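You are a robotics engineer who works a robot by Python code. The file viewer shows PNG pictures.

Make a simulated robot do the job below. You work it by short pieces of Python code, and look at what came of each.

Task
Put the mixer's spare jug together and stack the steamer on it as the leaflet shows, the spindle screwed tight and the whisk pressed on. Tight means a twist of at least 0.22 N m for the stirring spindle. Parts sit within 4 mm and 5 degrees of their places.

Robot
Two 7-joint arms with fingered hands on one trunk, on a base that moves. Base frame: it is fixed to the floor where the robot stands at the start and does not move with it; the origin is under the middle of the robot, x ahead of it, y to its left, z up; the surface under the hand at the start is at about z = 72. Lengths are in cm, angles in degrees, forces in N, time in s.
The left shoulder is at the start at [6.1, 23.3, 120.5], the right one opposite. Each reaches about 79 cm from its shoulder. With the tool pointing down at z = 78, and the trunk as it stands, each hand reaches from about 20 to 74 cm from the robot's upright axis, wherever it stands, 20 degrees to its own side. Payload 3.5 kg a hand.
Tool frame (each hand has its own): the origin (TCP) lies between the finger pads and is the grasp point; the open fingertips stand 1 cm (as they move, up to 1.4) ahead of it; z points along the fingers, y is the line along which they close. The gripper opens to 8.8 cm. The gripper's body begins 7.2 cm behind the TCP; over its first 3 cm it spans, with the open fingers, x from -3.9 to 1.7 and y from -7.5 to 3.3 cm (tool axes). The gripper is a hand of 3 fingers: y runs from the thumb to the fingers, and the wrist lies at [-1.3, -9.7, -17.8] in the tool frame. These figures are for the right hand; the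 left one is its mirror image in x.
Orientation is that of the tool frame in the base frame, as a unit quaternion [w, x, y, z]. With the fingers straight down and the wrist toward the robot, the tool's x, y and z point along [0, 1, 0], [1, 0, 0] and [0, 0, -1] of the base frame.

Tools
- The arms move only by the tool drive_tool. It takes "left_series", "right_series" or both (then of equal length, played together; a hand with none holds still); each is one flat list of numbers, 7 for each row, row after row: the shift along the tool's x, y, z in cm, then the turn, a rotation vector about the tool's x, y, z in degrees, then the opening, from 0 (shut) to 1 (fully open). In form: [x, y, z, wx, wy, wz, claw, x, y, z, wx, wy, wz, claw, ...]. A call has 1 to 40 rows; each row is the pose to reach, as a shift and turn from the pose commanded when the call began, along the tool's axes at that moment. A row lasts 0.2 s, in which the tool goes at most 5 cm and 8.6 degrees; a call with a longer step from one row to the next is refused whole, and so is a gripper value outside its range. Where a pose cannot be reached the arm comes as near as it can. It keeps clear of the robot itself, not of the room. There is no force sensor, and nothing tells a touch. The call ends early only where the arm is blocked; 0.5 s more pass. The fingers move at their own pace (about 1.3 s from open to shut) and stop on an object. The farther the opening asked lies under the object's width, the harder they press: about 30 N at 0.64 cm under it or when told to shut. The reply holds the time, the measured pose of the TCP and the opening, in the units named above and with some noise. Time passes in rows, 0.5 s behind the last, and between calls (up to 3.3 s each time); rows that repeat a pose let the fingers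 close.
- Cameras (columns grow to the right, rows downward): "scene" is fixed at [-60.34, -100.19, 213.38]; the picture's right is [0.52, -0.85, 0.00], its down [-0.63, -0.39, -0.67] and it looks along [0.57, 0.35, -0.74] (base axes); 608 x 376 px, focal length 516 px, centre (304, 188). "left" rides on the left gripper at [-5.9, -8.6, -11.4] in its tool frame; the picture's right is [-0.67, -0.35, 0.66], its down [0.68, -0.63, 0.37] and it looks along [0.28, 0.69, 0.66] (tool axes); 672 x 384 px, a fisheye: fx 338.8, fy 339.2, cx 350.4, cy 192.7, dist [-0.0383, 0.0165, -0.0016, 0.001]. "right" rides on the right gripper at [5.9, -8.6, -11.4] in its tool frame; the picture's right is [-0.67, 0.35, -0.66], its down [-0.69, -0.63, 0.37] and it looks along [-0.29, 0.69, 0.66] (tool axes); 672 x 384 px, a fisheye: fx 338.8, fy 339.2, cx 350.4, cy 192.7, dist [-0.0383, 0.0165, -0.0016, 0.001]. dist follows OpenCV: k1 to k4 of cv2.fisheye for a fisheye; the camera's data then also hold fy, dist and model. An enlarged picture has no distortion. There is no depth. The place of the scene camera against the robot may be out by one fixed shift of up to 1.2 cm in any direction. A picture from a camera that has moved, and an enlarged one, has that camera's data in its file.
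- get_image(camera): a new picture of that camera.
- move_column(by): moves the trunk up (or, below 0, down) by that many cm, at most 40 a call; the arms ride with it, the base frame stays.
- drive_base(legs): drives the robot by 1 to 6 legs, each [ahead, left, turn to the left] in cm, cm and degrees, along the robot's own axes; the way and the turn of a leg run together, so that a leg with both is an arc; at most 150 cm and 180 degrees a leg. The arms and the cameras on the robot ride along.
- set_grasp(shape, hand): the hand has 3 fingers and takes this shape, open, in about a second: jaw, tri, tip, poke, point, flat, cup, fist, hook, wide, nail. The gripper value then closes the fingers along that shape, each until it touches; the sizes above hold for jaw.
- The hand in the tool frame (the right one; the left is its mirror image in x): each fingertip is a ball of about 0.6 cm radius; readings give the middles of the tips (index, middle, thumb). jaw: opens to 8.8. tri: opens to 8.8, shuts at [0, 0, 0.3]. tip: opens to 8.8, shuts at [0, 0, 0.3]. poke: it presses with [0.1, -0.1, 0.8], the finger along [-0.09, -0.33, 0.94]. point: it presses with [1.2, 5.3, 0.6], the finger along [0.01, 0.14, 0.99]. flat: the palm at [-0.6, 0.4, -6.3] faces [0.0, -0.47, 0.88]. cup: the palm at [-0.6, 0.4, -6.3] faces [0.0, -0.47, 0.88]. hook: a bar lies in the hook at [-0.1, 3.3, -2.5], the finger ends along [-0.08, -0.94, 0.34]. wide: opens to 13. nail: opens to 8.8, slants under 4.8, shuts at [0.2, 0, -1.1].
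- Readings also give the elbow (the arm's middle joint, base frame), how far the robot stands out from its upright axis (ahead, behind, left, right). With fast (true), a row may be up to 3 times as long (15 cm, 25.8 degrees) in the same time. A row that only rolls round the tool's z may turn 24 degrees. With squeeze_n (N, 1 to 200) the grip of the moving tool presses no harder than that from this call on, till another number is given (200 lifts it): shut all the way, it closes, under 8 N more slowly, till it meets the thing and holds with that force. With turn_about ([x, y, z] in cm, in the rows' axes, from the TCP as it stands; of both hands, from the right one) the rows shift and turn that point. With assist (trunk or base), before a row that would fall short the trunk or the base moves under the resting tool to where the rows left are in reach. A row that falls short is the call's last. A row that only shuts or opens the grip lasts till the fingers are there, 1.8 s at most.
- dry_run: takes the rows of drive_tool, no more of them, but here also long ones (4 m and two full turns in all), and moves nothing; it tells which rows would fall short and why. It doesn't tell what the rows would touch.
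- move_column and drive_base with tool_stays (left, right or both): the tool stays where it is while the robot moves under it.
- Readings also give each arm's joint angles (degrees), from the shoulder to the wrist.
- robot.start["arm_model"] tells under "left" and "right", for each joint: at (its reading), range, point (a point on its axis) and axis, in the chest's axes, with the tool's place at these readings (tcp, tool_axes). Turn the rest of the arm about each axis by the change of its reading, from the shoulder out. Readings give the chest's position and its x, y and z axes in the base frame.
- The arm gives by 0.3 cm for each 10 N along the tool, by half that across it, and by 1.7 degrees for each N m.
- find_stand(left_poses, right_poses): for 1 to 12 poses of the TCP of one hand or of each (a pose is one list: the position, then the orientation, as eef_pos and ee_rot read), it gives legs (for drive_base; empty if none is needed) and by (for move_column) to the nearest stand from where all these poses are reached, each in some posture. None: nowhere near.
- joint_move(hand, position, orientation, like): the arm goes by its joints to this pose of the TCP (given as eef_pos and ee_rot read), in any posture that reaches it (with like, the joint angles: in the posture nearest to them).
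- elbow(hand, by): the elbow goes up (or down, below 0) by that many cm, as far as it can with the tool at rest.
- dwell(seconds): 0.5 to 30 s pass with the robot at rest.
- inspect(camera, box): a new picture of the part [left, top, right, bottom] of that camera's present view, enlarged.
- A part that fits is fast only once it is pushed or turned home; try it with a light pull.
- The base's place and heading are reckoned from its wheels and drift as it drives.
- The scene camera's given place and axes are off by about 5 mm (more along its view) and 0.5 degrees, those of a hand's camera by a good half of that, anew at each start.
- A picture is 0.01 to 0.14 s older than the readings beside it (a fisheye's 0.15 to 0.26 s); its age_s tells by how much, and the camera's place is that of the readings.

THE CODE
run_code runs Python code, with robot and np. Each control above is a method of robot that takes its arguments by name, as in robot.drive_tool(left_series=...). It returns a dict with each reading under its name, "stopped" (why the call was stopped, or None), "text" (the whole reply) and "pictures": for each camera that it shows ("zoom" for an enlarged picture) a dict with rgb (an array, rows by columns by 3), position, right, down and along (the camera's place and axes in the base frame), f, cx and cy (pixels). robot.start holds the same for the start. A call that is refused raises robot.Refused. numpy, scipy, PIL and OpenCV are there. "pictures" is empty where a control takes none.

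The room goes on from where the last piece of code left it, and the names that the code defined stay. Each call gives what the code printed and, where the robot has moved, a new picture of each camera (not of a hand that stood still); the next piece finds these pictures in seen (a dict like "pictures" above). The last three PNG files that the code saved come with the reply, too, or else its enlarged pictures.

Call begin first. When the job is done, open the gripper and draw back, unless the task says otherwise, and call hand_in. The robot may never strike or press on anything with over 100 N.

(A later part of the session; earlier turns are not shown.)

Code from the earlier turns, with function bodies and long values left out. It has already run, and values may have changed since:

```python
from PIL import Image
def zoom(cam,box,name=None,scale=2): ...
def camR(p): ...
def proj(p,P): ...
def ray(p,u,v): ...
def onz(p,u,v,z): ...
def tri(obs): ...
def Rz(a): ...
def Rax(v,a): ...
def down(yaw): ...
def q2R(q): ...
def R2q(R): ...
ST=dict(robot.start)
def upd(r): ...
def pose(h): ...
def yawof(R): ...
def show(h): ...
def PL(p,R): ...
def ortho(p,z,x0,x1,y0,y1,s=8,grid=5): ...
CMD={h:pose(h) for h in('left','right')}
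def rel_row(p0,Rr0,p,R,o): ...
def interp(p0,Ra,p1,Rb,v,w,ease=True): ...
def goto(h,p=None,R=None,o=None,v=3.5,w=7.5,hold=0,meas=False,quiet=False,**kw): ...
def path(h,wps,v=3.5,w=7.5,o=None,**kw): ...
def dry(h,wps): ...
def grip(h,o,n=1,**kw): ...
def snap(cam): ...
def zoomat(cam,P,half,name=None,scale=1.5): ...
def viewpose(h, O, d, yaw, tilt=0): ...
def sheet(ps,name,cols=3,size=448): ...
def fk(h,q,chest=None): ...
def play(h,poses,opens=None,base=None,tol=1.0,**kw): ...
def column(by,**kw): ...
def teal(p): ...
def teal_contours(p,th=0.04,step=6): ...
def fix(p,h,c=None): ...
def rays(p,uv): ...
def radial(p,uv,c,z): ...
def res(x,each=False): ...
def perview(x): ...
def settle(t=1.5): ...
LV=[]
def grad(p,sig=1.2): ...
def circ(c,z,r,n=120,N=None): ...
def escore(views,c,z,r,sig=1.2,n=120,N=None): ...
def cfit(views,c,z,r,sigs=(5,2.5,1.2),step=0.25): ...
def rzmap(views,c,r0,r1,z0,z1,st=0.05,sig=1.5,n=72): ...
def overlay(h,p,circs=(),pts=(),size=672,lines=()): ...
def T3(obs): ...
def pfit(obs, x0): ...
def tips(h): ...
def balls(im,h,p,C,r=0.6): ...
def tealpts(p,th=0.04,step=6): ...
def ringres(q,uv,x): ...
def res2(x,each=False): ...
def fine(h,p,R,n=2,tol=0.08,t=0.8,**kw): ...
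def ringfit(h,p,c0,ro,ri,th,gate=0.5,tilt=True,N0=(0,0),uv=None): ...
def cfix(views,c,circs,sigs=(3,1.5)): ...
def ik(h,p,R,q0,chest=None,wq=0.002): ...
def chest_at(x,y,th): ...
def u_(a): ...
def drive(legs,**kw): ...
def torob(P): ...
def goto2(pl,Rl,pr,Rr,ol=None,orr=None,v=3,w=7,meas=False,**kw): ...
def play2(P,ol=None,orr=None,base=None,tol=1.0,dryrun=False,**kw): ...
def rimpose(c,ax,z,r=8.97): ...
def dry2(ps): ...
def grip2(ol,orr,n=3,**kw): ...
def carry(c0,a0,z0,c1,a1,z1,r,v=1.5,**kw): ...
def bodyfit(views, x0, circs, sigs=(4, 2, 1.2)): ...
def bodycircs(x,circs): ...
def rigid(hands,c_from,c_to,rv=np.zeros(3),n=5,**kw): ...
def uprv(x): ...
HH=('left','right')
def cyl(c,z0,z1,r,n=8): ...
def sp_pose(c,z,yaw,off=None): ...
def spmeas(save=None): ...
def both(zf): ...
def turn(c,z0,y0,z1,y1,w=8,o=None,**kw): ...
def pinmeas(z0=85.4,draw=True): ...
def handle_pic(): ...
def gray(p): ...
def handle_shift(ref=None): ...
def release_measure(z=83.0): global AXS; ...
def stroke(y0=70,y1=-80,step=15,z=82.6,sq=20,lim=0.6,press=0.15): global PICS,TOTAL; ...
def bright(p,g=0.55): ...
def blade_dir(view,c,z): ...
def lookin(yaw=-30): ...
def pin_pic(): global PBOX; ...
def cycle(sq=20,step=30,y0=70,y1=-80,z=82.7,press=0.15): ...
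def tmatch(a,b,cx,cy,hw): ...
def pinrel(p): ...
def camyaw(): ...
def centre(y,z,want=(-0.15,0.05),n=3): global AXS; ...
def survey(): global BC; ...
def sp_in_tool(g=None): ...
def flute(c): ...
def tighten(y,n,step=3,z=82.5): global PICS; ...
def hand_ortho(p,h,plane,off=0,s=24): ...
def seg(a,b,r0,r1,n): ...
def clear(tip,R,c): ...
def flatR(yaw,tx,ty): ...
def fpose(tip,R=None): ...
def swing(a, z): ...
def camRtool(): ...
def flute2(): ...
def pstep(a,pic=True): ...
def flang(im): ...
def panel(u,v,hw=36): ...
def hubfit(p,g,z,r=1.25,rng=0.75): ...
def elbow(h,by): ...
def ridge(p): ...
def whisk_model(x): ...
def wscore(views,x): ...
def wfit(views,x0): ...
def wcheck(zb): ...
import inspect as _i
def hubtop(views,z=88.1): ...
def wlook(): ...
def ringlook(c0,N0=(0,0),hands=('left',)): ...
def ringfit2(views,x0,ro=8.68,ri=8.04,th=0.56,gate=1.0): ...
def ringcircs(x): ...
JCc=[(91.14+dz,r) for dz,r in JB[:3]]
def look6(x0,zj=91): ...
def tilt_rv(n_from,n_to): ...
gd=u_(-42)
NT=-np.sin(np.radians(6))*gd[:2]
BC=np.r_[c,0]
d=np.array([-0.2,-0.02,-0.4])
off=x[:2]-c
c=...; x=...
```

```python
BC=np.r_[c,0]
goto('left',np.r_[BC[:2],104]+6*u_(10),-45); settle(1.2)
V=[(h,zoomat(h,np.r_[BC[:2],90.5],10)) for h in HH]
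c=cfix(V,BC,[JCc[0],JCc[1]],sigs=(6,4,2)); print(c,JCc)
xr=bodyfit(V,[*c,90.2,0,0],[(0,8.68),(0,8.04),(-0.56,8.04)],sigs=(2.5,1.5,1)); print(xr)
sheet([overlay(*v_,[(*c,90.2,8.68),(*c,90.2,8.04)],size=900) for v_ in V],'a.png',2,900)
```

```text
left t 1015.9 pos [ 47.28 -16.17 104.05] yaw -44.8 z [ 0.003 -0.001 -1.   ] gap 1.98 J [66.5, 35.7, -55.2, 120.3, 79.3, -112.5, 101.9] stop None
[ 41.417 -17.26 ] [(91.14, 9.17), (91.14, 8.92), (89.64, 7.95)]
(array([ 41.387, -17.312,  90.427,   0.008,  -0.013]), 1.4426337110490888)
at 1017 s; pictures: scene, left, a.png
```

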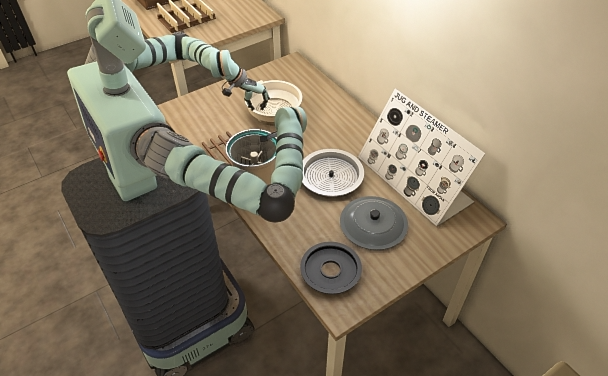

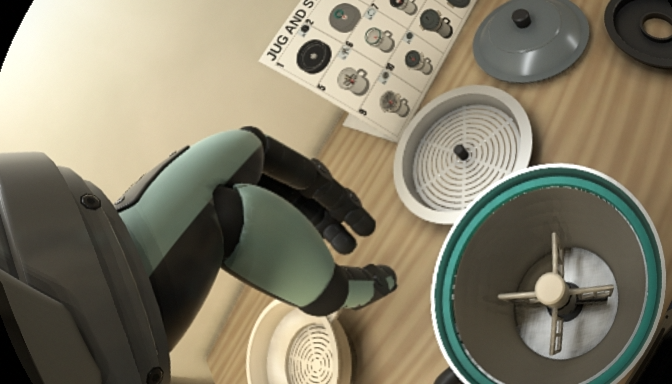

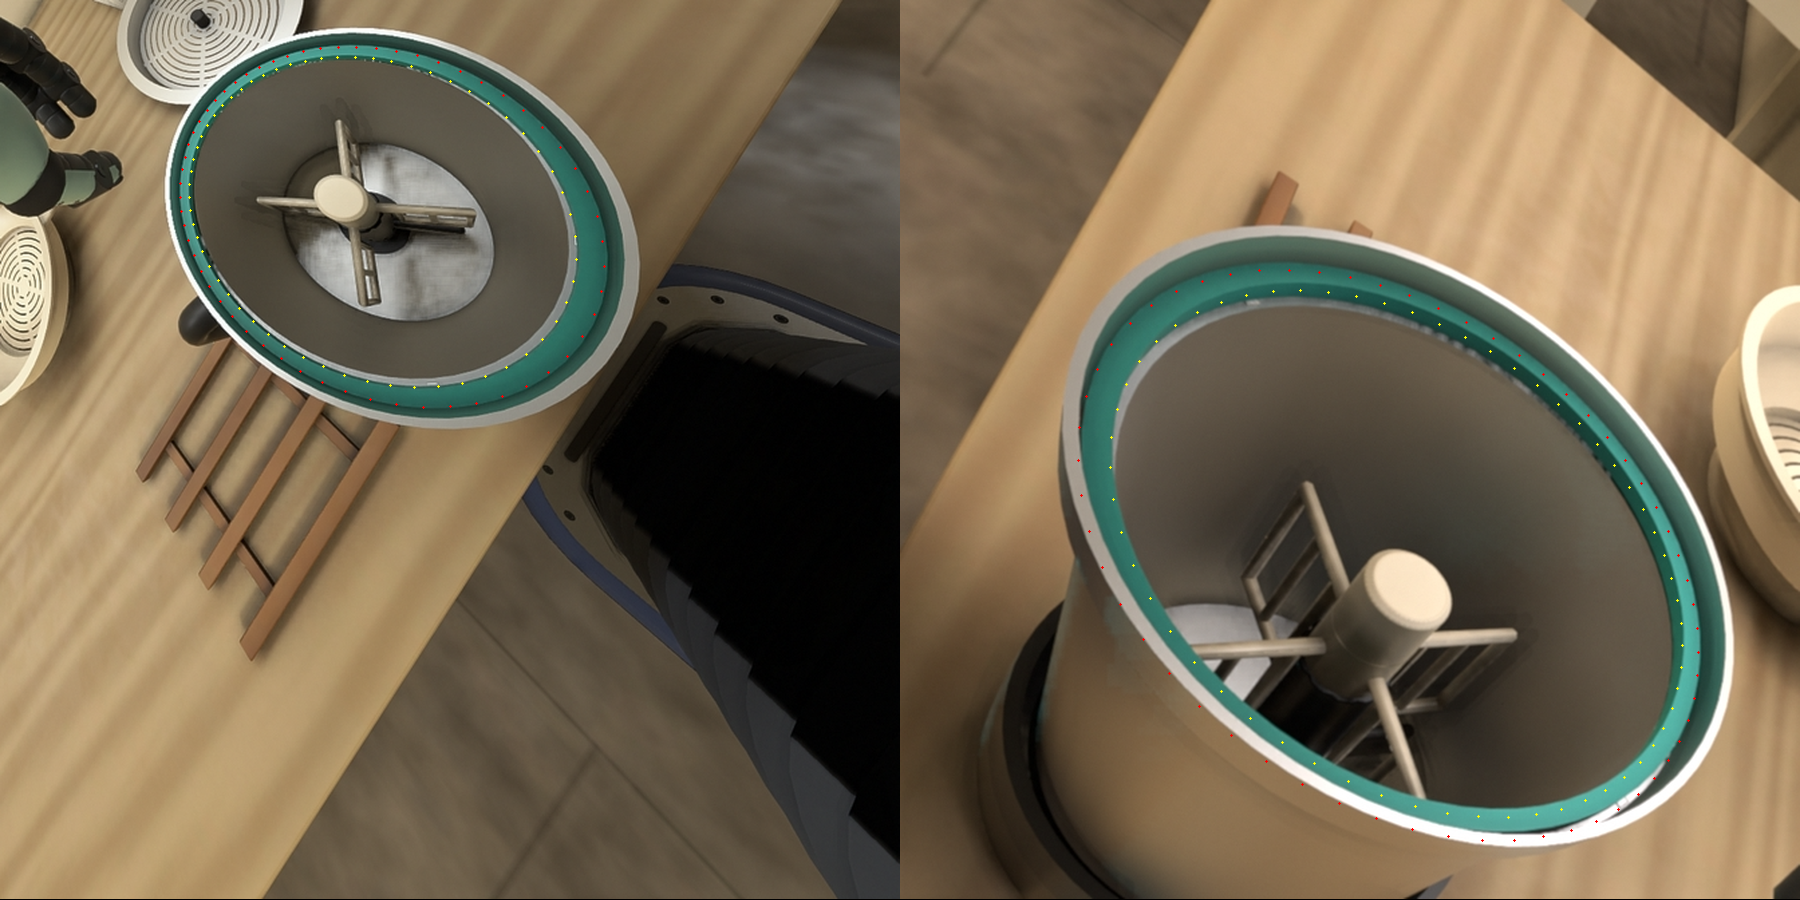

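```python
BC=np.r_[c,0]
ims=[]
for h,a in[('left',-45),('left',-100),('left',30),('right',30),('right',90),('left',170)]:
    v=(h,zoomat(h,np.r_[c,90.2]+8.4*u_(a),2)); ims.append(overlay(*v,[(*c,90.3,8.68),(*c,90.3,8.04),(*c,91.14,8.92)],size=500))
sheet(ims,'a.png',3,500)
```

```text
at 1017 s; pictures: a.png
```

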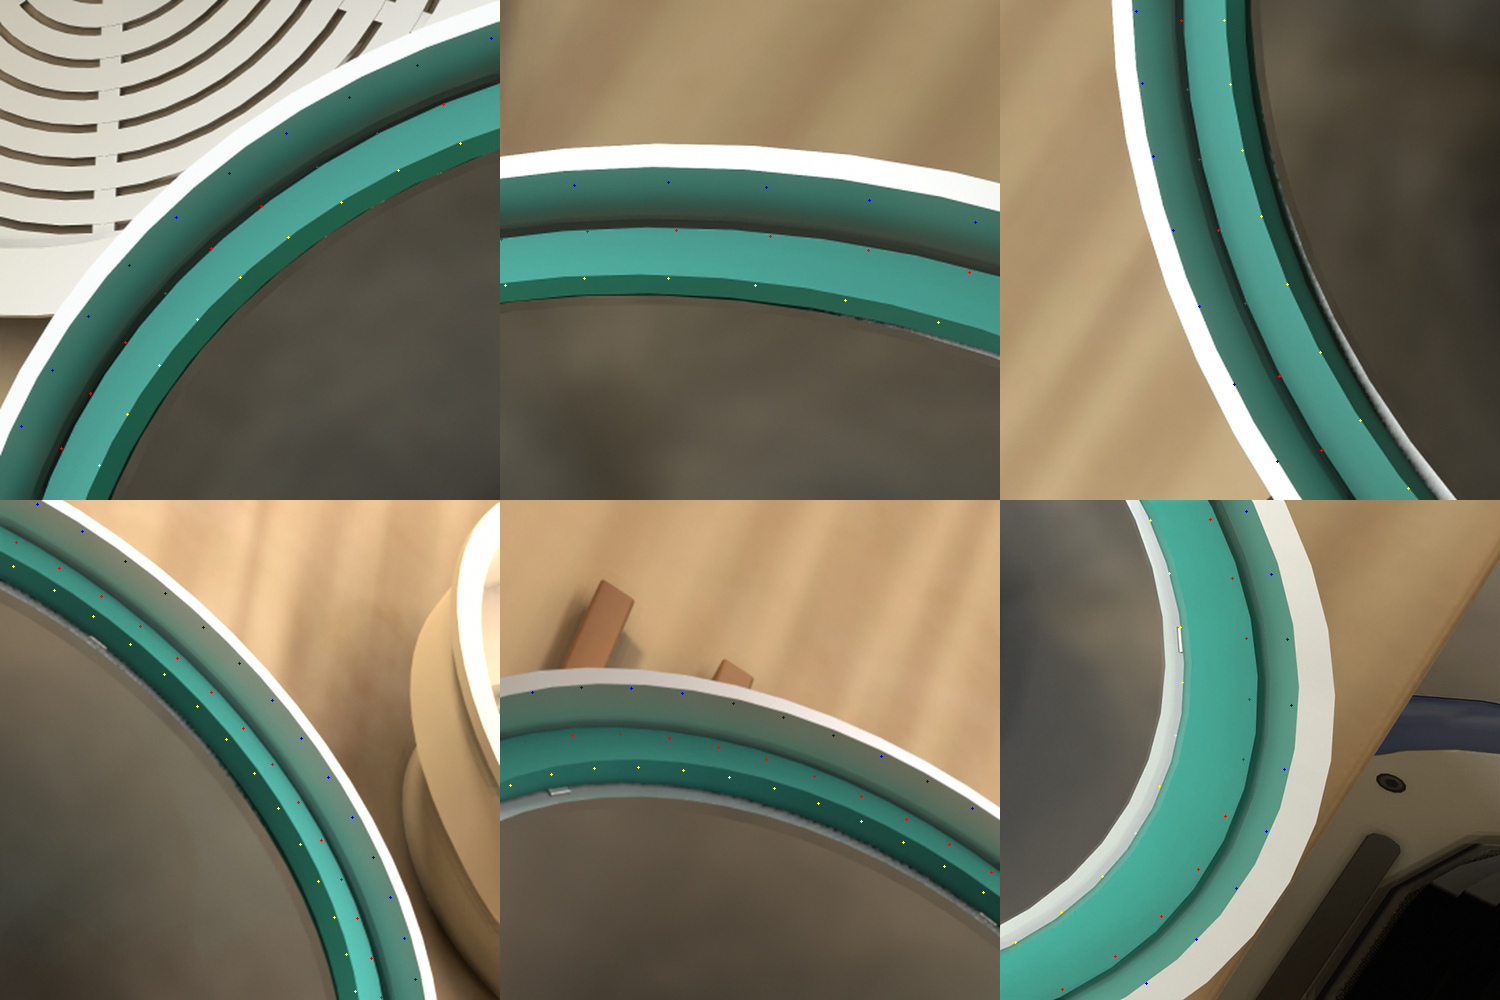

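```python
LC=np.array([22.7,-58.8,73.5])
pr,Rr=viewpose('right',LC,30,-10,0); print(pr)
dry('right',[(pr+[0,0,8],Rr),(pr,Rr)])
v=('left',zoomat('left',[66,-62,86],21))
sheet([overlay(*v,size=1200)],'a.png',1,1200)
```

```text
[ 16.712 -64.346  88.867]
every row is in reach
right fingertips at the last pose, as now bent (base frame): [[19.5, -64.2, 88.6], [19.2, -65.7, 88.5], [14.3, -63.8, 88.6]]
at 1017 s; pictures: scene, a.png
```

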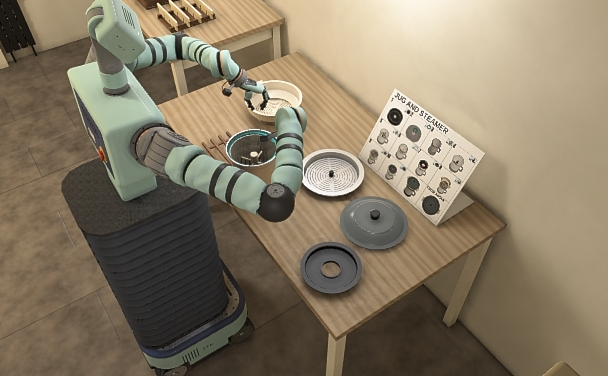

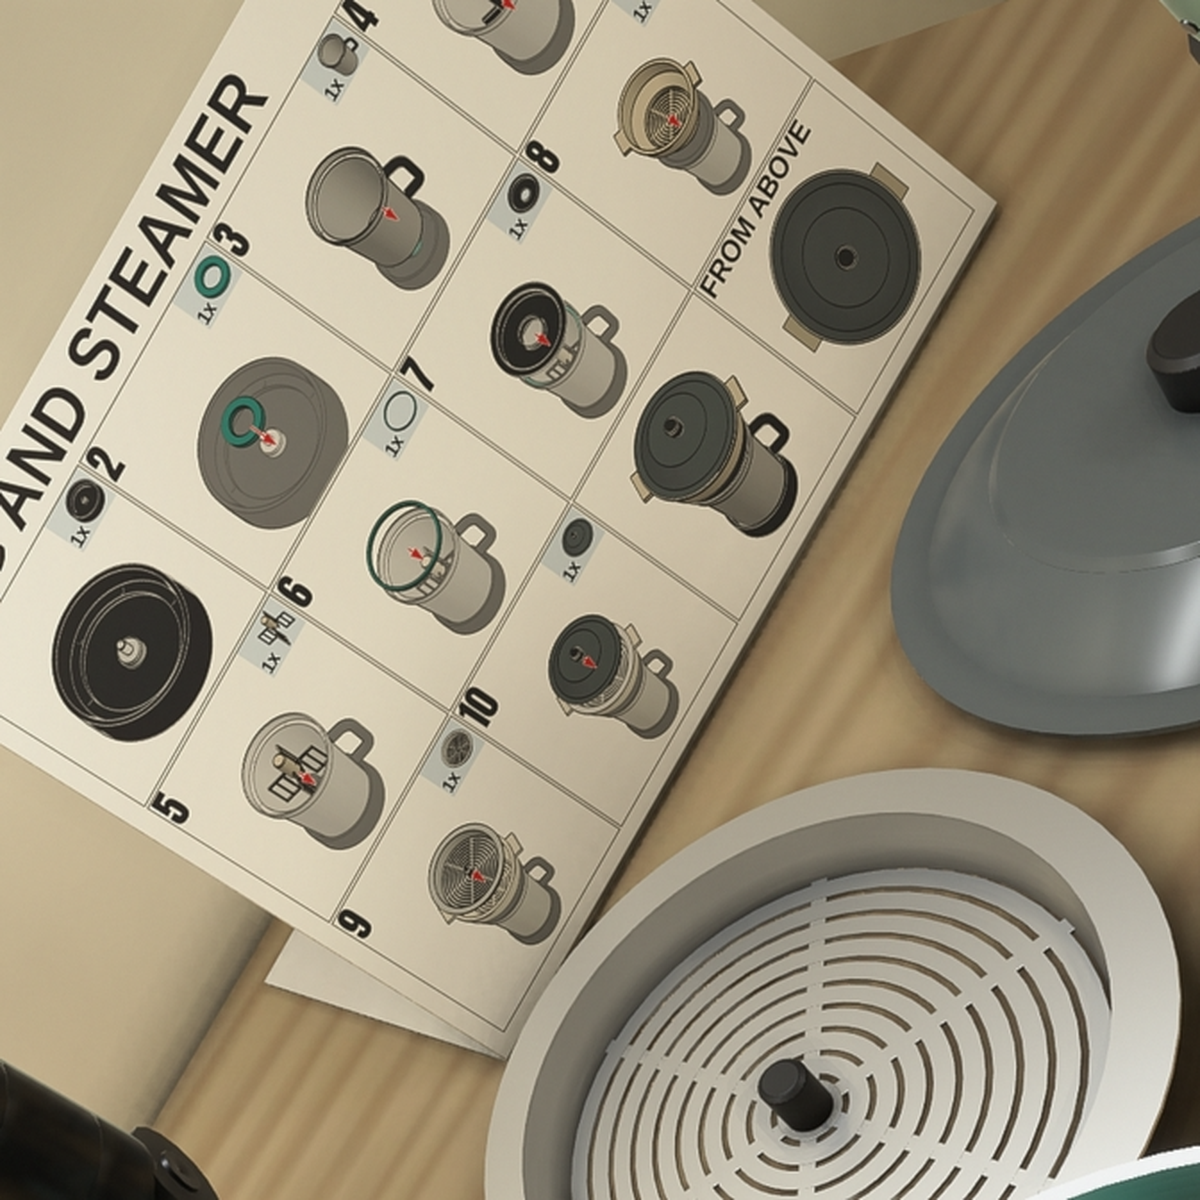

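```python
goto('right',pr+[0,0,12],Rr,meas=True); goto('right',pr,Rr); settle(1.5)
LV=[('right',zoomat('right',LC,12)),('left',zoomat('left',LC,12))]
sheet([bright(overlay(*v_,size=850)) for v_ in LV],'a.png',2,850)
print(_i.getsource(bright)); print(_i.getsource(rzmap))
```

```text
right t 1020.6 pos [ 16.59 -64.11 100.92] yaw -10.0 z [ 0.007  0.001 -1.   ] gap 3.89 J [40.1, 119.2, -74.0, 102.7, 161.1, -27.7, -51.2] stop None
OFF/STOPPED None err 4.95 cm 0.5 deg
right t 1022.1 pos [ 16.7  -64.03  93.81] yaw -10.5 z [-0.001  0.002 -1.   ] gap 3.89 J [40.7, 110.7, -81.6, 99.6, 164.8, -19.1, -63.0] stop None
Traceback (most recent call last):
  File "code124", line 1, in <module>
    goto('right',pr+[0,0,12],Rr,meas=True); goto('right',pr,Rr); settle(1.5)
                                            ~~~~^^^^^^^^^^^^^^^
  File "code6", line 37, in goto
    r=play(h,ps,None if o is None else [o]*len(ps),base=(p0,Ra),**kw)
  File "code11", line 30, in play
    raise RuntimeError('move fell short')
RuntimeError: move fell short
at 1022 s; pictures: scene, right
```

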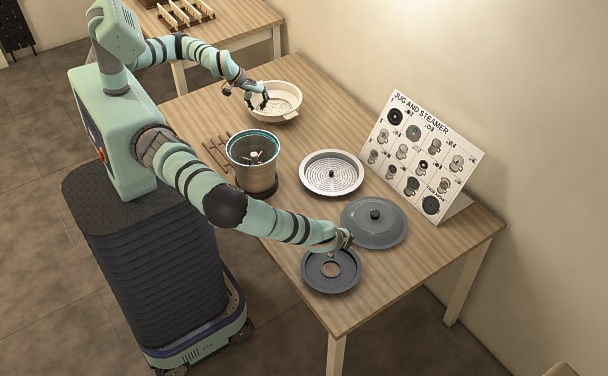

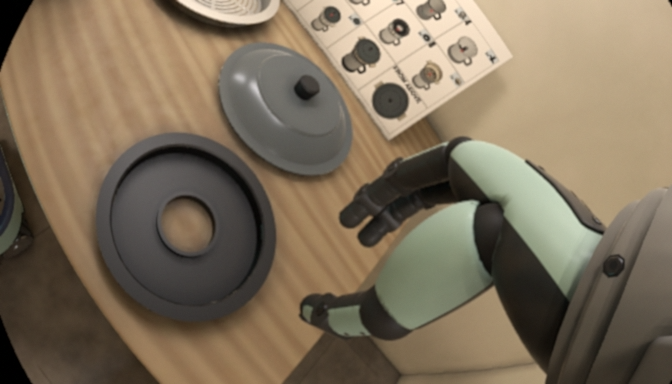

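```python
settle(1.5)
LV=[('right',zoomat('right',LC,11.5)),('left',zoomat('left',LC,12))]
def br(v,g=0.6):
    p=dict(v[1]); p['rgb']=(255*(p['rgb']/255.)**g).astype(np.uint8); return (v[0],p)
sheet([overlay(*br(v_),size=850) for v_ in LV],'a.png',2,850)
print(cfit(LV,LC[:2],74.0,9.85)); print(cfit(LV,LC[:2],74.0,8.2))
```

```text
(array([ 22.941, -58.981,  74.07 ,  10.067]), 0.3066740665063448)
(array([ 23.071, -58.929,  74.107,   8.247]), 0.43125255523111145)
at 1024 s; pictures: scene, a.png
```

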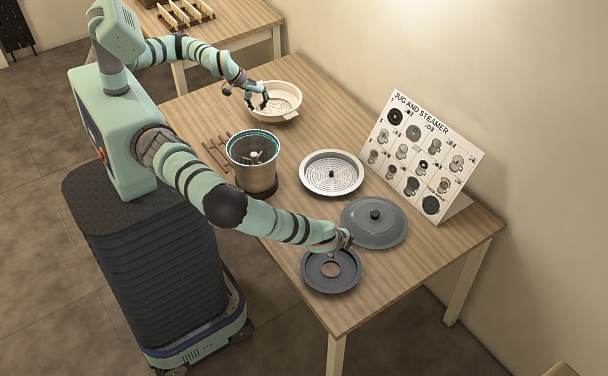

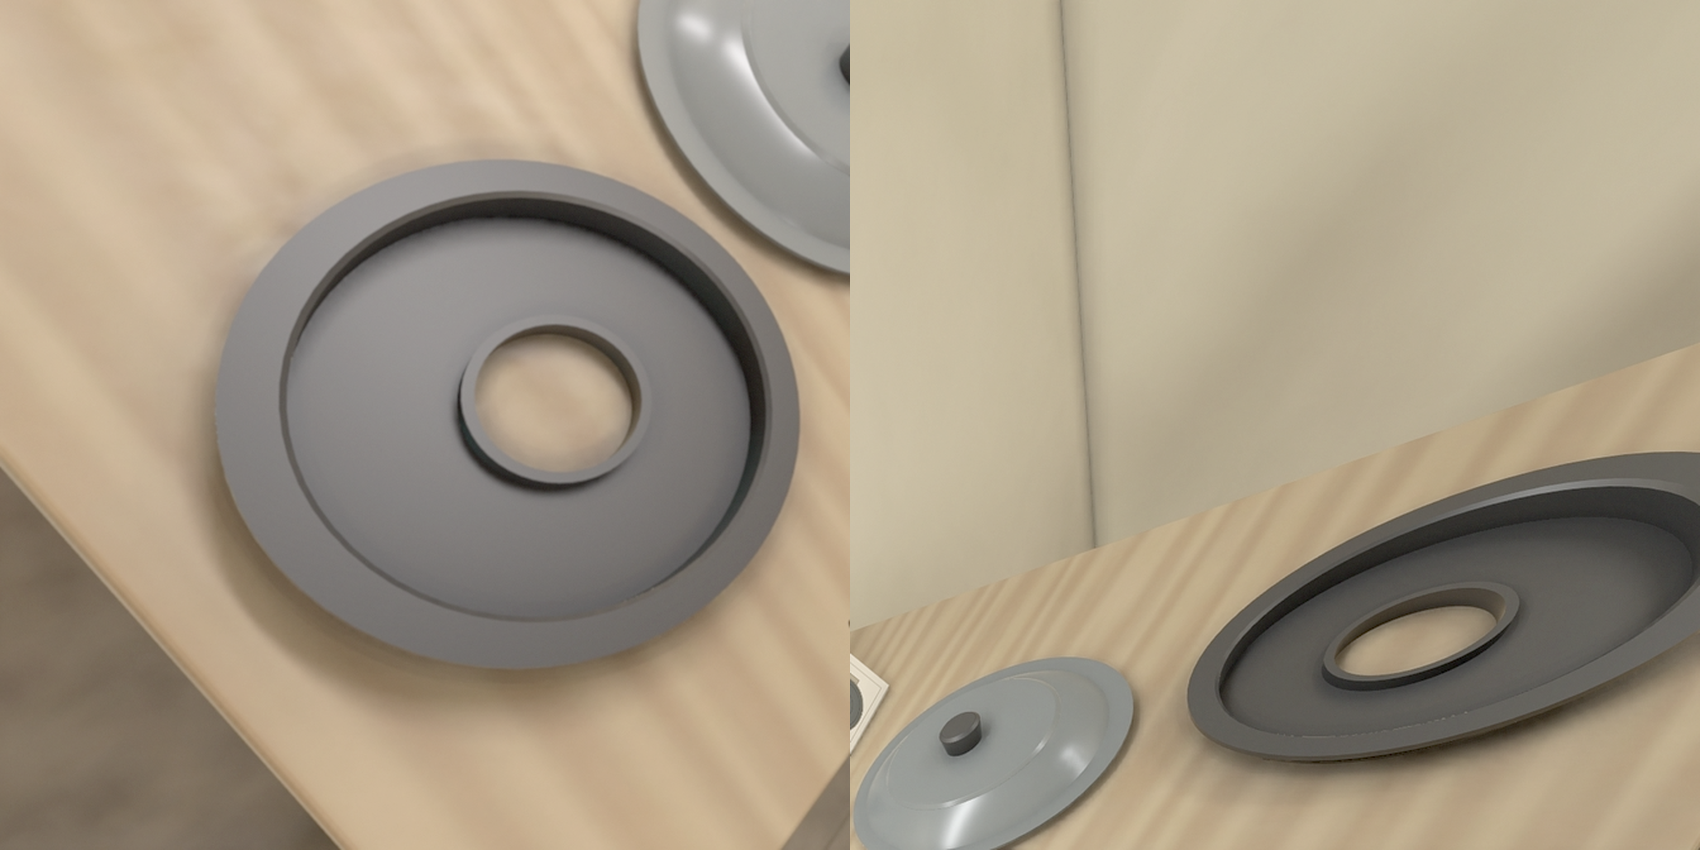

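```python
LC=np.array([23.0,-58.95,73.5])
R=down(35)
dry('right',[(np.r_[LC[:2],92],R),(np.r_[LC[:2],80],R),(np.r_[LC[:2],73],R)])
goto('right',np.r_[LC[:2],92],R); goto('right',np.r_[LC[:2],80.5],R); settle(1.5)
LV2=[('right',zoomat('right',LC,11.5))]
LV3=[('right',zoomat('right',LC-[0,0,1],4.5))]
for z,r in[(74.05,9.9),(74.05,8.2),(73.0,3.4),(73.0,3.0)]:
    print(z,r,cfit([LV[0]]+LV2,LC[:2],z,r,sigs=(3,2,1.2)))
sheet([overlay(*br(v_),size=850) for v_ in LV2+LV3],'a.png',2,850)
```

```text
every row is in reach
right fingertips at the last pose, as now bent (base frame): [[24.9, -57.1, 72.8], [25.7, -58.4, 72.7], [20.9, -60.5, 72.8]]
OFF/STOPPED None err 7.66 cm 42.3 deg
right t 1024.2 pos [ 17.23 -63.66  93.78] yaw -7.3 z [-0.011 -0.002 -1.   ] gap 3.89 J [41.2, 109.9, -81.0, 99.2, 162.5, -21.3, -62.2] stop None
Traceback (most recent call last):
  File "code126", line 4, in <module>
    goto('right',np.r_[LC[:2],92],R); goto('right',np.r_[LC[:2],80.5],R); settle(1.5)
    ~~~~^^^^^^^^^^^^^^^^^^^^^^^^^^^^
  File "code6", line 37, in goto
    r=play(h,ps,None if o is None else [o]*len(ps),base=(p0,Ra),**kw)
  File "code11", line 30, in play
    raise RuntimeError('move fell short')
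RuntimeError: move fell short
at 1024 s; pictures: scene, right
```

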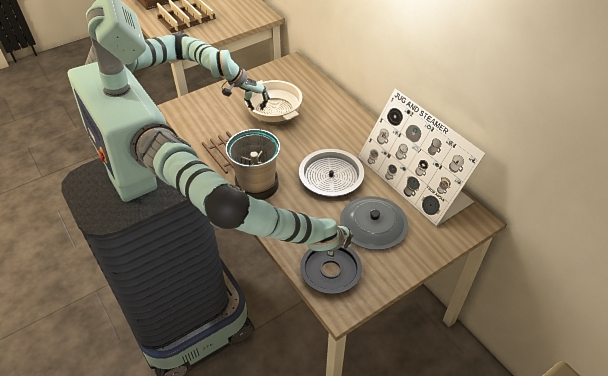

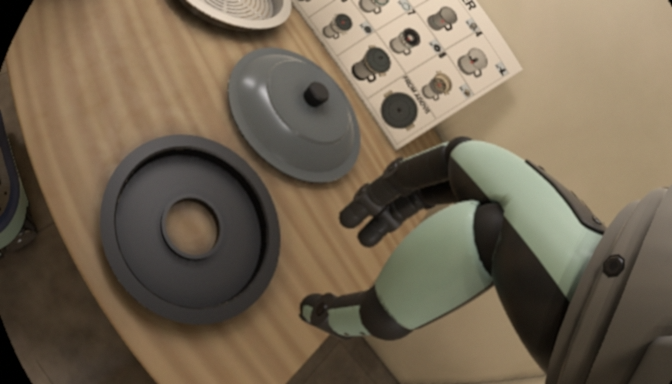

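```python
print(ST['text'][-900:])
q0=np.array([40,75,-50,110,90,-55,10.])
for dy in (0,-15,-30):
    x0,y0,t0=ST['robot x, y, heading']; P=np.array([x0,y0])+dy*u_(t0+90)[:2]
    ch=chest_at(P[0],P[1],t0)
    for yw in(-25,0,25):
        for z in(73,98):
            q,e=ik('right',np.r_[LC[:2],z],down(yw),q0,ch); print(dy,yw,z,q.round(0),round(e,2))
```

```text
clock: 0.0
left_eef_pos: [46.5, -4.95, 113.21]
left_ee_rot: [-0.001, 0.707, 0.707, 0.0]
left_finger_gap: 8.75
left_shape: jaw
left_fingertips: [[-0.51, 4.85, 0.19], [0.98, 5.01, 0.3], [0.01, -4.99, 0.04]]
left_joint angles: [104.4, 30.5, -65.5, 100.7, 107.4, -120.8, 130.2]
left_elbow: [35.47, 24.92, 127.29]
right_eef_pos: [31.41, -36.76, 97.62]
right_ee_rot: [-0.001, 0.706, 0.708, 0.0]
right_finger_gap: 8.76
right_shape: jaw
right_fingertips: [[0.52, 4.92, 0.29], [-0.9, 4.99, 0.32], [-0.03, -5.07, 0.09]]
right_joint angles: [-46.6, 87.3, 38.5, 143.7, 71.9, -62.6, 68.7]
right_elbow: [-1.99, -53.81, 120.83]
trunk travel left (down, up): [-26.2, 19.2]
robot x, y, heading: [0.01, -0.01, 0.0]
stands out: [52.9, 23.0, 31.5, 60.5]
chest position: [0.22, -0.15, 118.59]
chest axes: [[0.9949, 0.0002, -0.1008], [0.0, 1.0, 0.0016], [0.1008, -0.0016, 0.9949]]
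0 -25 73 [  2.  61. -28.  82.  56. -27.  24.] 0.0
0 -25 98 [ 31. 111. -58. 115.  76. -24.  46.] 0.0
0 0 73 [  5.  59. -26.  71. 107. -35. -43.] 0.0
0 0 98 [-12.  81.  10. 103. 110. -61.  -6.] 0.0
0 25 73 [ 12.  54. -20.  57. 121. -63. -69.] 0.0
0 25 98 [ -1.  81.   2.  92. 132. -76. -35.] 0.0
-15 -25 73 [ -0.  44. -25.  99.  29. -52.  50.] 0.0
-15 -25 98 [ 23.  91. -35. 134.  64. -66.  83.] 0.0
-15 0 73 [  8.  57. -39.  94.  53. -32.  16.] 0.0
-15 0 98 [ 29.  98. -44. 128.  77. -40.  40.] 0.0
-15 25 73 [ 15.  59. -44.  85.  98. -35. -40.] 0.0
-15 25 98 [ 28.  95. -40. 118. 114. -43. -15.] 0.0
-30 -25 73 [  8.  30. -41. 102.  16. -70.  72.] 0.0
-30 -25 98 [  45.   60.  -51.  138.   70. -111.  113.] 0.0
-30 0 73 [ 11.  38. -42. 100.  32. -53.  40.] 0.0
-30 0 98 [ 40.  67. -46. 136.  68. -83.  74.] 0.0
-30 25 73 [ 23.  47. -55.  95.  58. -39.   6.] 0.0
-30 25 98 [ 44.  72. -48. 129.  83. -62.  33.] 0.0
at 1024 s; pictures: none, as the robot has not moved
```

```python
r=upd(robot.joint_move(hand='right',position=[31,-40,100],orientation=[float(a) for a in R2q(down(25))],like=[40,80,-46,125,90,-55,20]))
CMD['right']=pose('right'); show('right')
drive([[0,-22,0]])
R=down(25)
goto('right',np.r_[LC[:2],81],R,o=1.0); settle(1.5)
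LV2=[('right',zoomat('right',LC,11.5)),('left',zoomat('left',LC,11.5))]
LV3=[('right',zoomat('right',LC-[0,0,1],4.5)),('left',zoomat('left',LC-[0,0,1],4.5))]
for z,r in[(74.05,9.9),(74.05,8.2)]:
    print(z,r,cfit(LV2,LC[:2],z,r,sigs=(10,5,2,1.2)))
sheet([overlay(*br(v_),size=700) for v_ in LV2+LV3],'a.png',2,700)
```

```text
right t 1026.0 pos [ 31.05 -39.95  99.99] yaw 25.2 z [-0.004 -0.002 -1.   ] gap 3.89 J [35.4, 93.0, -41.5, 127.8, 102.6, -47.8, 7.0] stop None
robot [-1.36, -18.87, -24.6] L [38.08, -36.02, 103.99] R [21.73, -59.68, 99.97] [48.1, 25.9, 39.7, 60.6]
right t 1030.1 pos [ 23.21 -59.03  80.89] yaw 24.7 z [-0.001 -0.002 -1.   ] gap 8.23 J [24.3, 68.3, -51.8, 108.4, 75.2, -37.4, 0.3] stop None
74.05 9.9 (array([ 22.95 , -59.782,  72.478,  10.213]), 0.2907765884176068)
74.05 8.2 (array([ 23.119, -58.489,  74.263,   8.201]), 0.42679489283122407)
at 1032 s; pictures: scene, right, left, a.png
```

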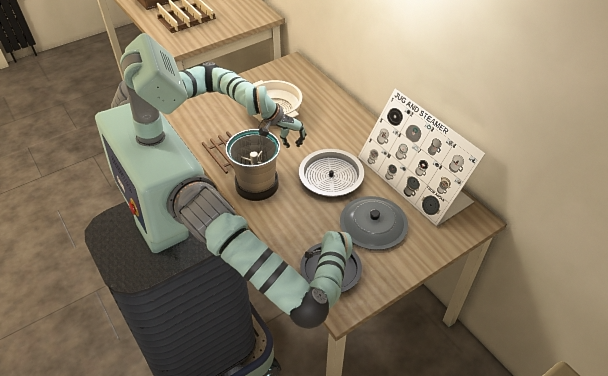

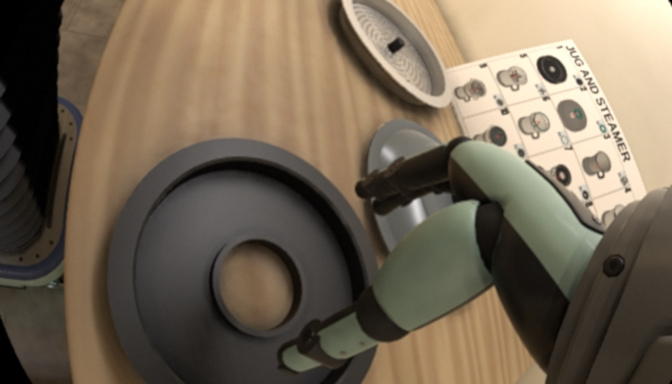

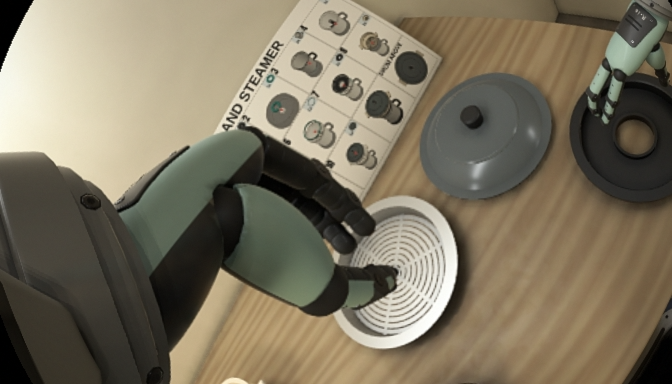

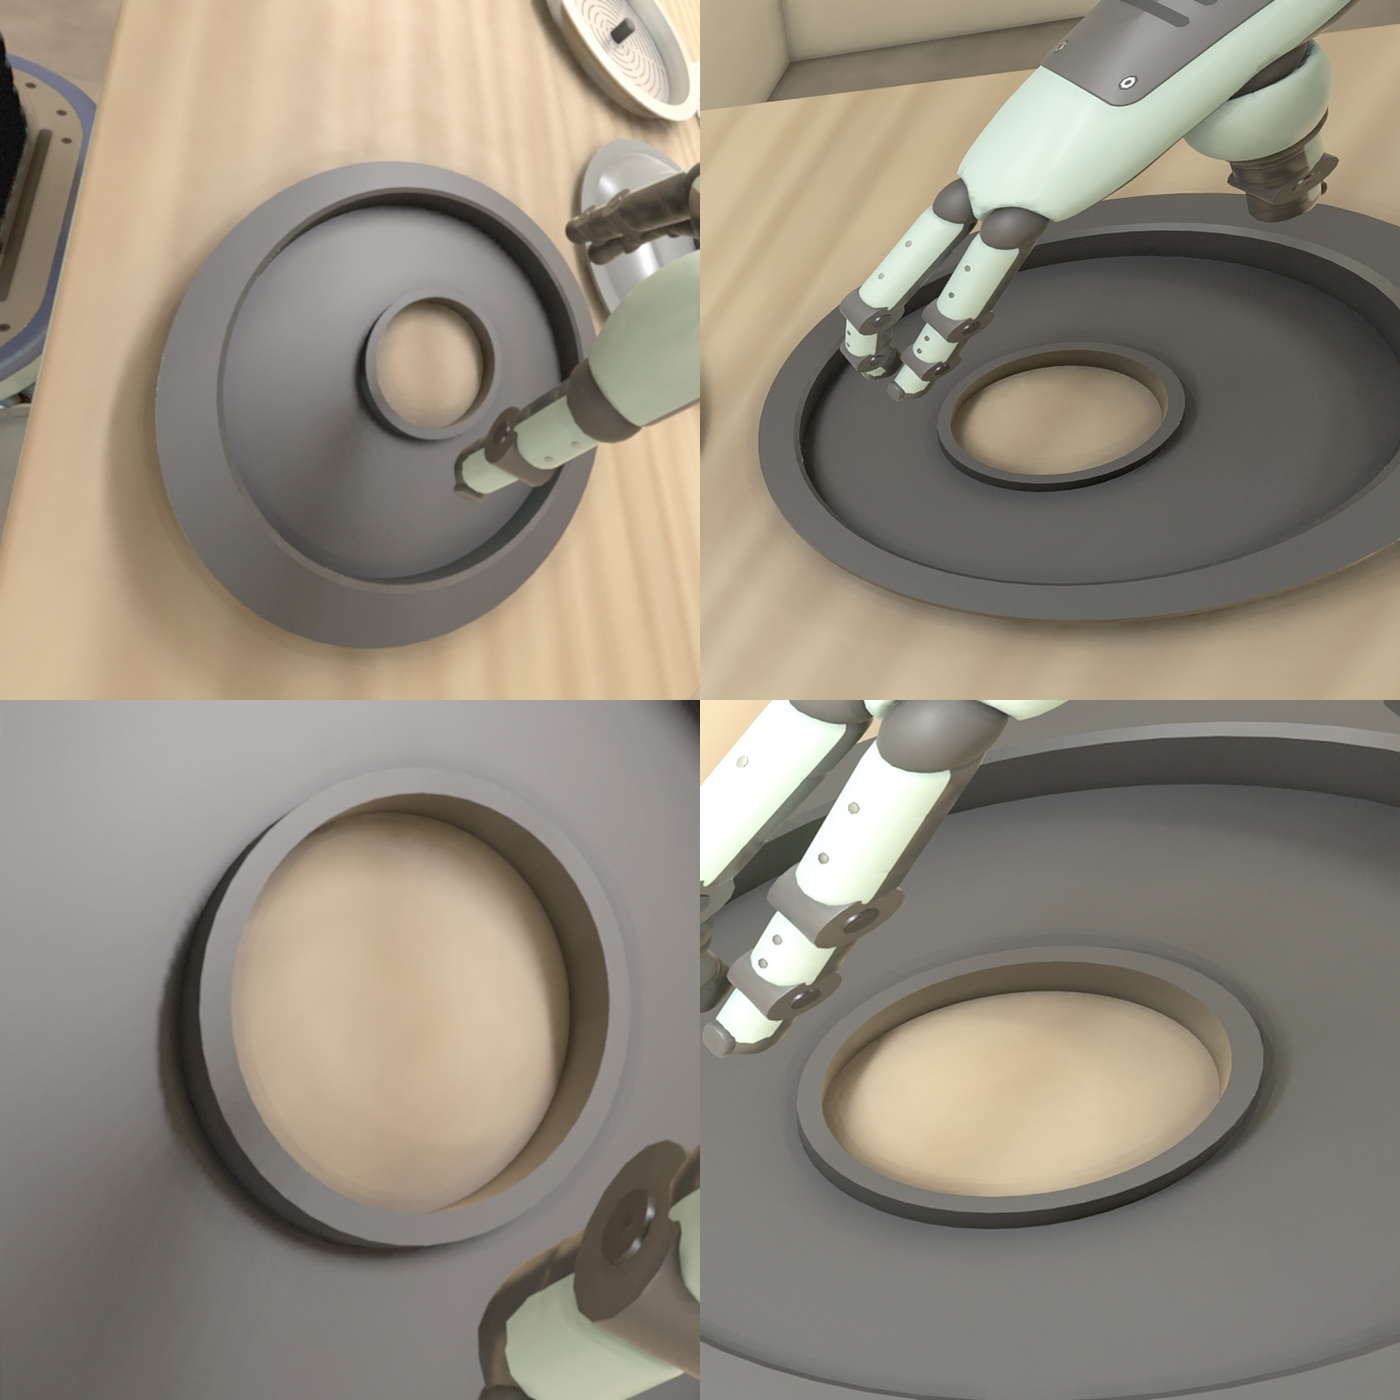

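```python
LVb=[br(v_) for v_ in LV2]
for v_ in LVb:
    print(v_[0],cfix([v_],[23.1,-58.5],[(74.1,9.9),(74.1,8.2),(72.9,3.0),(72.9,3.35)],sigs=(6,3,1.5)))
c=cfix(LVb,[23.1,-58.5],[(74.1,9.9),(74.1,8.2),(72.9,3.0),(72.9,3.35)],sigs=(6,3,1.5)); print(c)
M,rs,zs=rzmap(LVb,c,2.5,10.6,71.3,75)
im=Image.fromarray((255*(M-M.min())/(M.max()-M.min())).astype(np.uint8)).resize((len(rs)*8,len(zs)*8)); im.save('b.png')
for ax in(66,50,35):
    a=rimpose(c,ax,74,9.0)
    ql,el=ik('left',a[0],a[1],np.array([40,40,-55,100,70,-40,0.])); qr,er=ik('right',a[2],a[3],np.array([24,60,-50,100,90,-40,0.]))
    print(ax,ql.round(0),round(el,2),qr.round(0),round(er,2))
```

```text
right [ 23.208 -58.649]
left [ 23.092 -58.504]
[ 23.066 -58.509]
[(3.05, 72.2, 0.362), (8.2, 74.15, 0.33), (3.35, 72.75, 0.319), (3.2, 73.05, 0.317), (2.9, 73.5, 0.294), (2.65, 72.85, 0.293), (3.45, 73.6, 0.257), (7.95, 72.55, 0.23), (7.7, 72.9, 0.229), (7.85, 73.15, 0.22), (9.85, 74.3, 0.206), (8.65, 71.6, 0.189), (3.95, 74.0, 0.176), (9.15, 73.0, 0.172)]
66 [ 51.  -5. -64.  48.  80. -51. -29.] 0.0 [ 23.  52. -36.  69. 123. -79. -76.] 0.0
50 [ 62. -19. -51.  11. 100. -59. -70.] 0.63 [ 13.  58. -34.  82. 116. -61. -65.] 0.0
35 [ 67. -18. -73.  11. 125. -61. -82.] 3.51 [  7.  63. -37.  93. 105. -42. -51.] 0.0
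at 1032 s; pictures: b.png
```

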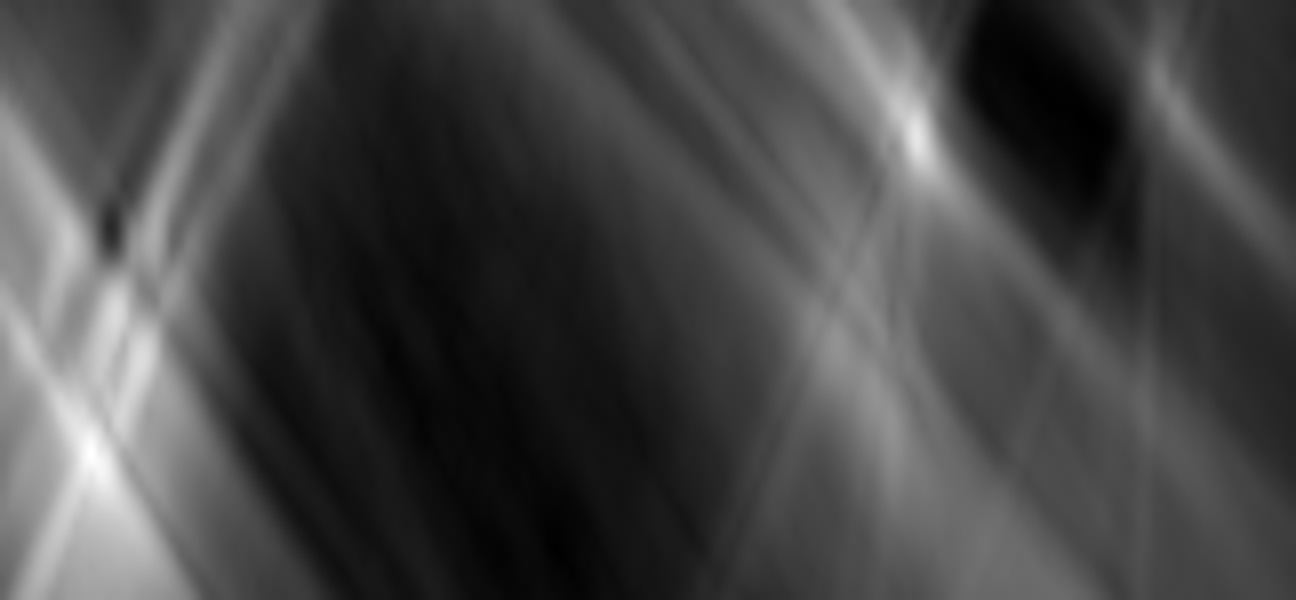

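```python
LC=np.array([23.13,-58.55,74.2])
ps=snap('scene')
x0,y0,t0=ST['robot x, y, heading']
def rf(P): return (Rz(-t0)@(np.r_[P[:2],0]-[x0,y0,0]))[:2].round(1)
P=onz(fix(ps,'scene') if False else ps,331,339,71.7); print(P,rf(np.ravel(P)))
pr_=snap('right')
o1=ortho(fix(pr_,'right'),71.7,-5,45,-80,-30,16,5); o2=ortho(fix(pr_,'right'),20,-25,45,-70,0,11,5)
z=zoom('scene',[150,230,400,376],None)
sheet([o1,o2],'a.png',2,800)
print(rf(LC),rf(BC))
```

```text
[  2.711 -71.041  71.7  ] [ 25.4 -45.8]
[ 38.8 -25.9] [38.2 19.2]
at 1032 s; pictures: a.png
```

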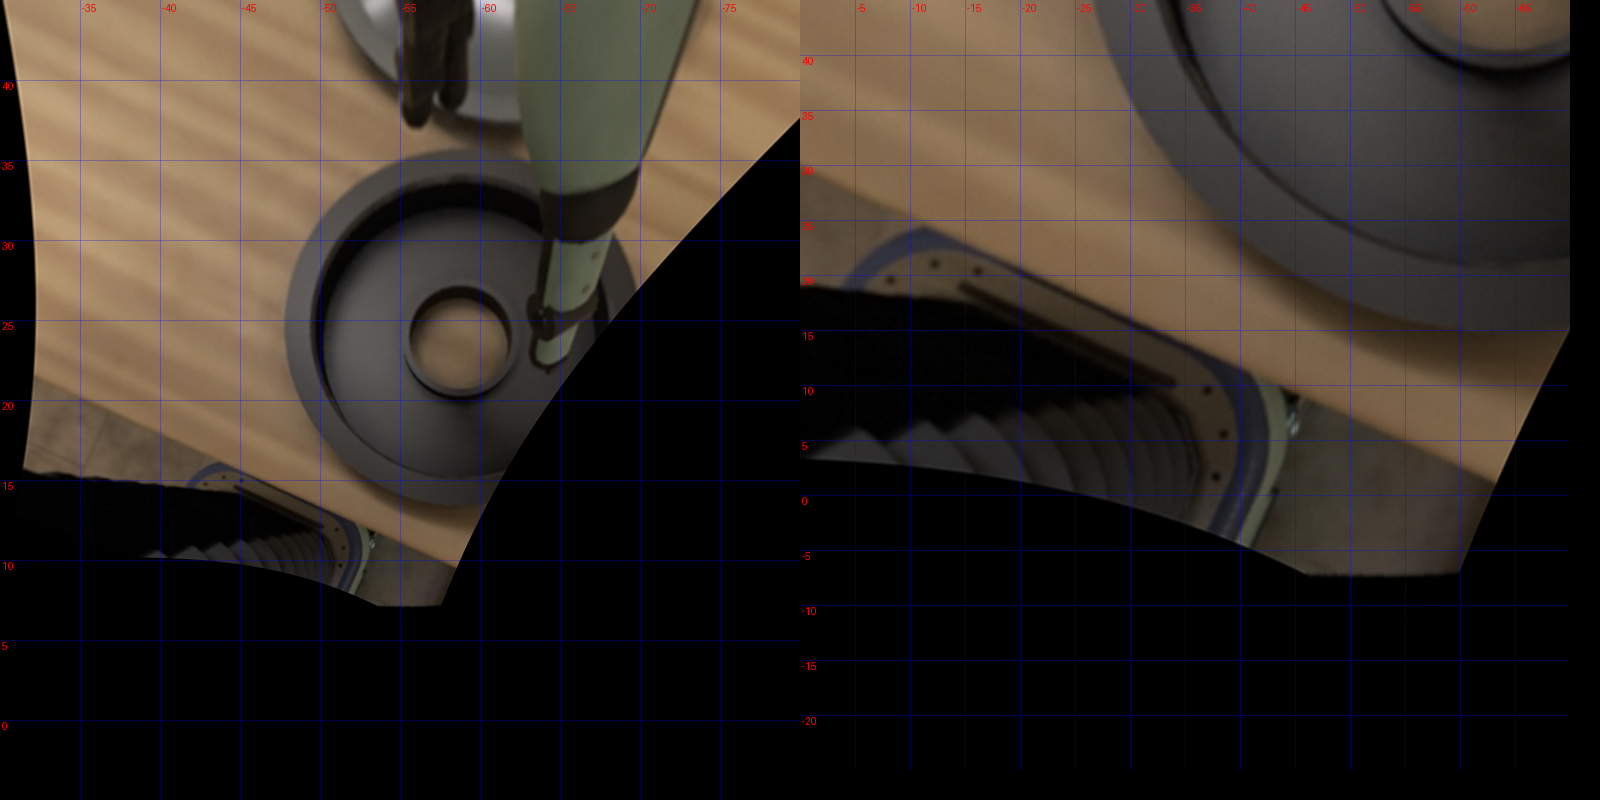

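```python
def armclear(h,q,ch,c,r,ztop):
    p,R,pts=fk(h,q,ch); L=[pts[1],pts[3],pts[5],p+R@[0,-5,-9]]
    best=1e9
    for a,b in zip(L[:-1],L[1:]):
        for t in np.linspace(0,1,20):
            P=a+(b-a)*t; d=np.hypot(max(0,np.linalg.norm(P[:2]-c[:2])-r),max(0,P[2]-ztop)); best=min(best,d)
    return best,L[1]
for dx,dy in[(0,0),(0,-10),(-4,-18),(-4,-24)]:
    P=np.array([x0,y0,0])+Rz(t0)@[dx,dy,0]; ch=chest_at(P[0],P[1],t0)
    for ax in(66,78):
      for z in(74,):
        a=rimpose(LC,ax,z,9.0)
        ql,el=ik('left',a[0],a[1],np.array([45,25,-55,80,80,-45,-20.]),ch); qr,er=ik('right',a[2],a[3],np.array([24,50,-50,80,90,-50,-30.]),ch)
        cl,e=armclear('left',ql,ch,BC,9.2,91.3)
        print(dx,dy,ax,ql.round(0),round(el,2),qr.round(0),round(er,2),'clear %.1f'%cl,e.round(0))
```

```text
0 0 66 [ 51.  -5. -64.  47.  80. -51. -30.] 0.0 [ 23.  52. -35.  69. 123. -79. -75.] 0.0 clear 8.7 [ 28. -15. 102.]
0 0 78 [ 45.  -2. -65.  59.  60. -49.  -3.] 0.0 [ 30.  47. -37.  58. 125. -91. -82.] 0.0 clear 8.0 [ 27. -13. 100.]
0 -10 66 [ 45.  15. -65.  70.  81. -53. -26.] 0.0 [ 26.  49. -44.  80. 112. -68. -63.] 0.0 clear 7.7 [ 28. -15. 100.]
0 -10 78 [ 38.  15. -63.  80.  63. -54.  -4.] 0.0 [ 32.  44. -44.  70. 118. -81. -71.] 0.0 clear 7.8 [ 26. -13.  98.]
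-4 -18 66 [ 43.  23. -59.  69.  93. -58. -39.] 0.0 [ 35.  38. -49.  73. 107. -67. -56.] 0.0 clear 10.4 [ 23. -16. 101.]
-4 -18 78 [ 40.  26. -62.  80.  76. -50. -17.] 0.0 [ 40.  32. -47.  61. 113. -80. -67.] 0.0 clear 10.7 [ 22. -14. 100.]
-4 -24 66 [ 40.  30. -56.  74.  97. -60. -44.] 0.0 [ 38.  33. -53.  73. 101. -64. -49.] 0.0 clear 11.6 [ 20. -17. 101.]
-4 -24 78 [ 37.  35. -60.  84.  83. -50. -24.] 0.0 [ 43.  27. -50.  60. 109. -76. -62.] 0.0 clear 12.1 [ 20. -15. 101.]
at 1032 s; pictures: none, as the robot has not moved
```

```python
goto('right',np.r_[LC[:2],95],25,o=0.42)
drive([[-5,0,0],[0,-20,0]])
a=rimpose(LC,68,95,9.0)
goto2(a[0]+[0,0,4],a[1],a[2],a[3],0.42,0.42,meas=True)
print(ST['left_elbow'],ST['right_elbow'])
settle(1.0)
```

```text
right t 1033.5 pos [ 23.31 -58.48  95.06] yaw 24.7 z [-0.001 -0.002 -1.   ] gap 3.59 J [33.7, 84.2, -45.5, 125.0, 89.9, -47.5, 12.0] stop None
robot [-14.38, -34.47, -24.4] L [25.5, -51.33, 104.1] R [10.7, -74.08, 95.09] [48.1, 25.7, 39.9, 59.5]
left t 1039.0 pos [ 26.47 -50.2   98.89] yaw -112.1 z [ 0. -0. -1.] gap 3.64 J [56.3, 37.5, -44.9, 102.6, 105.9, -86.4, 0.7] stop None
right t 1039.0 pos [ 19.77 -66.66  94.97] yaw 68.2 z [-0.001 -0.004 -1.   ] gap 3.63 J [53.7, 57.2, -52.5, 100.1, 121.4, -75.5, -28.6] stop None
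[27.08, -13.92, 109.73] [-10.23, -85.51, 113.72]
at 1040 s; pictures: scene, right, left
```

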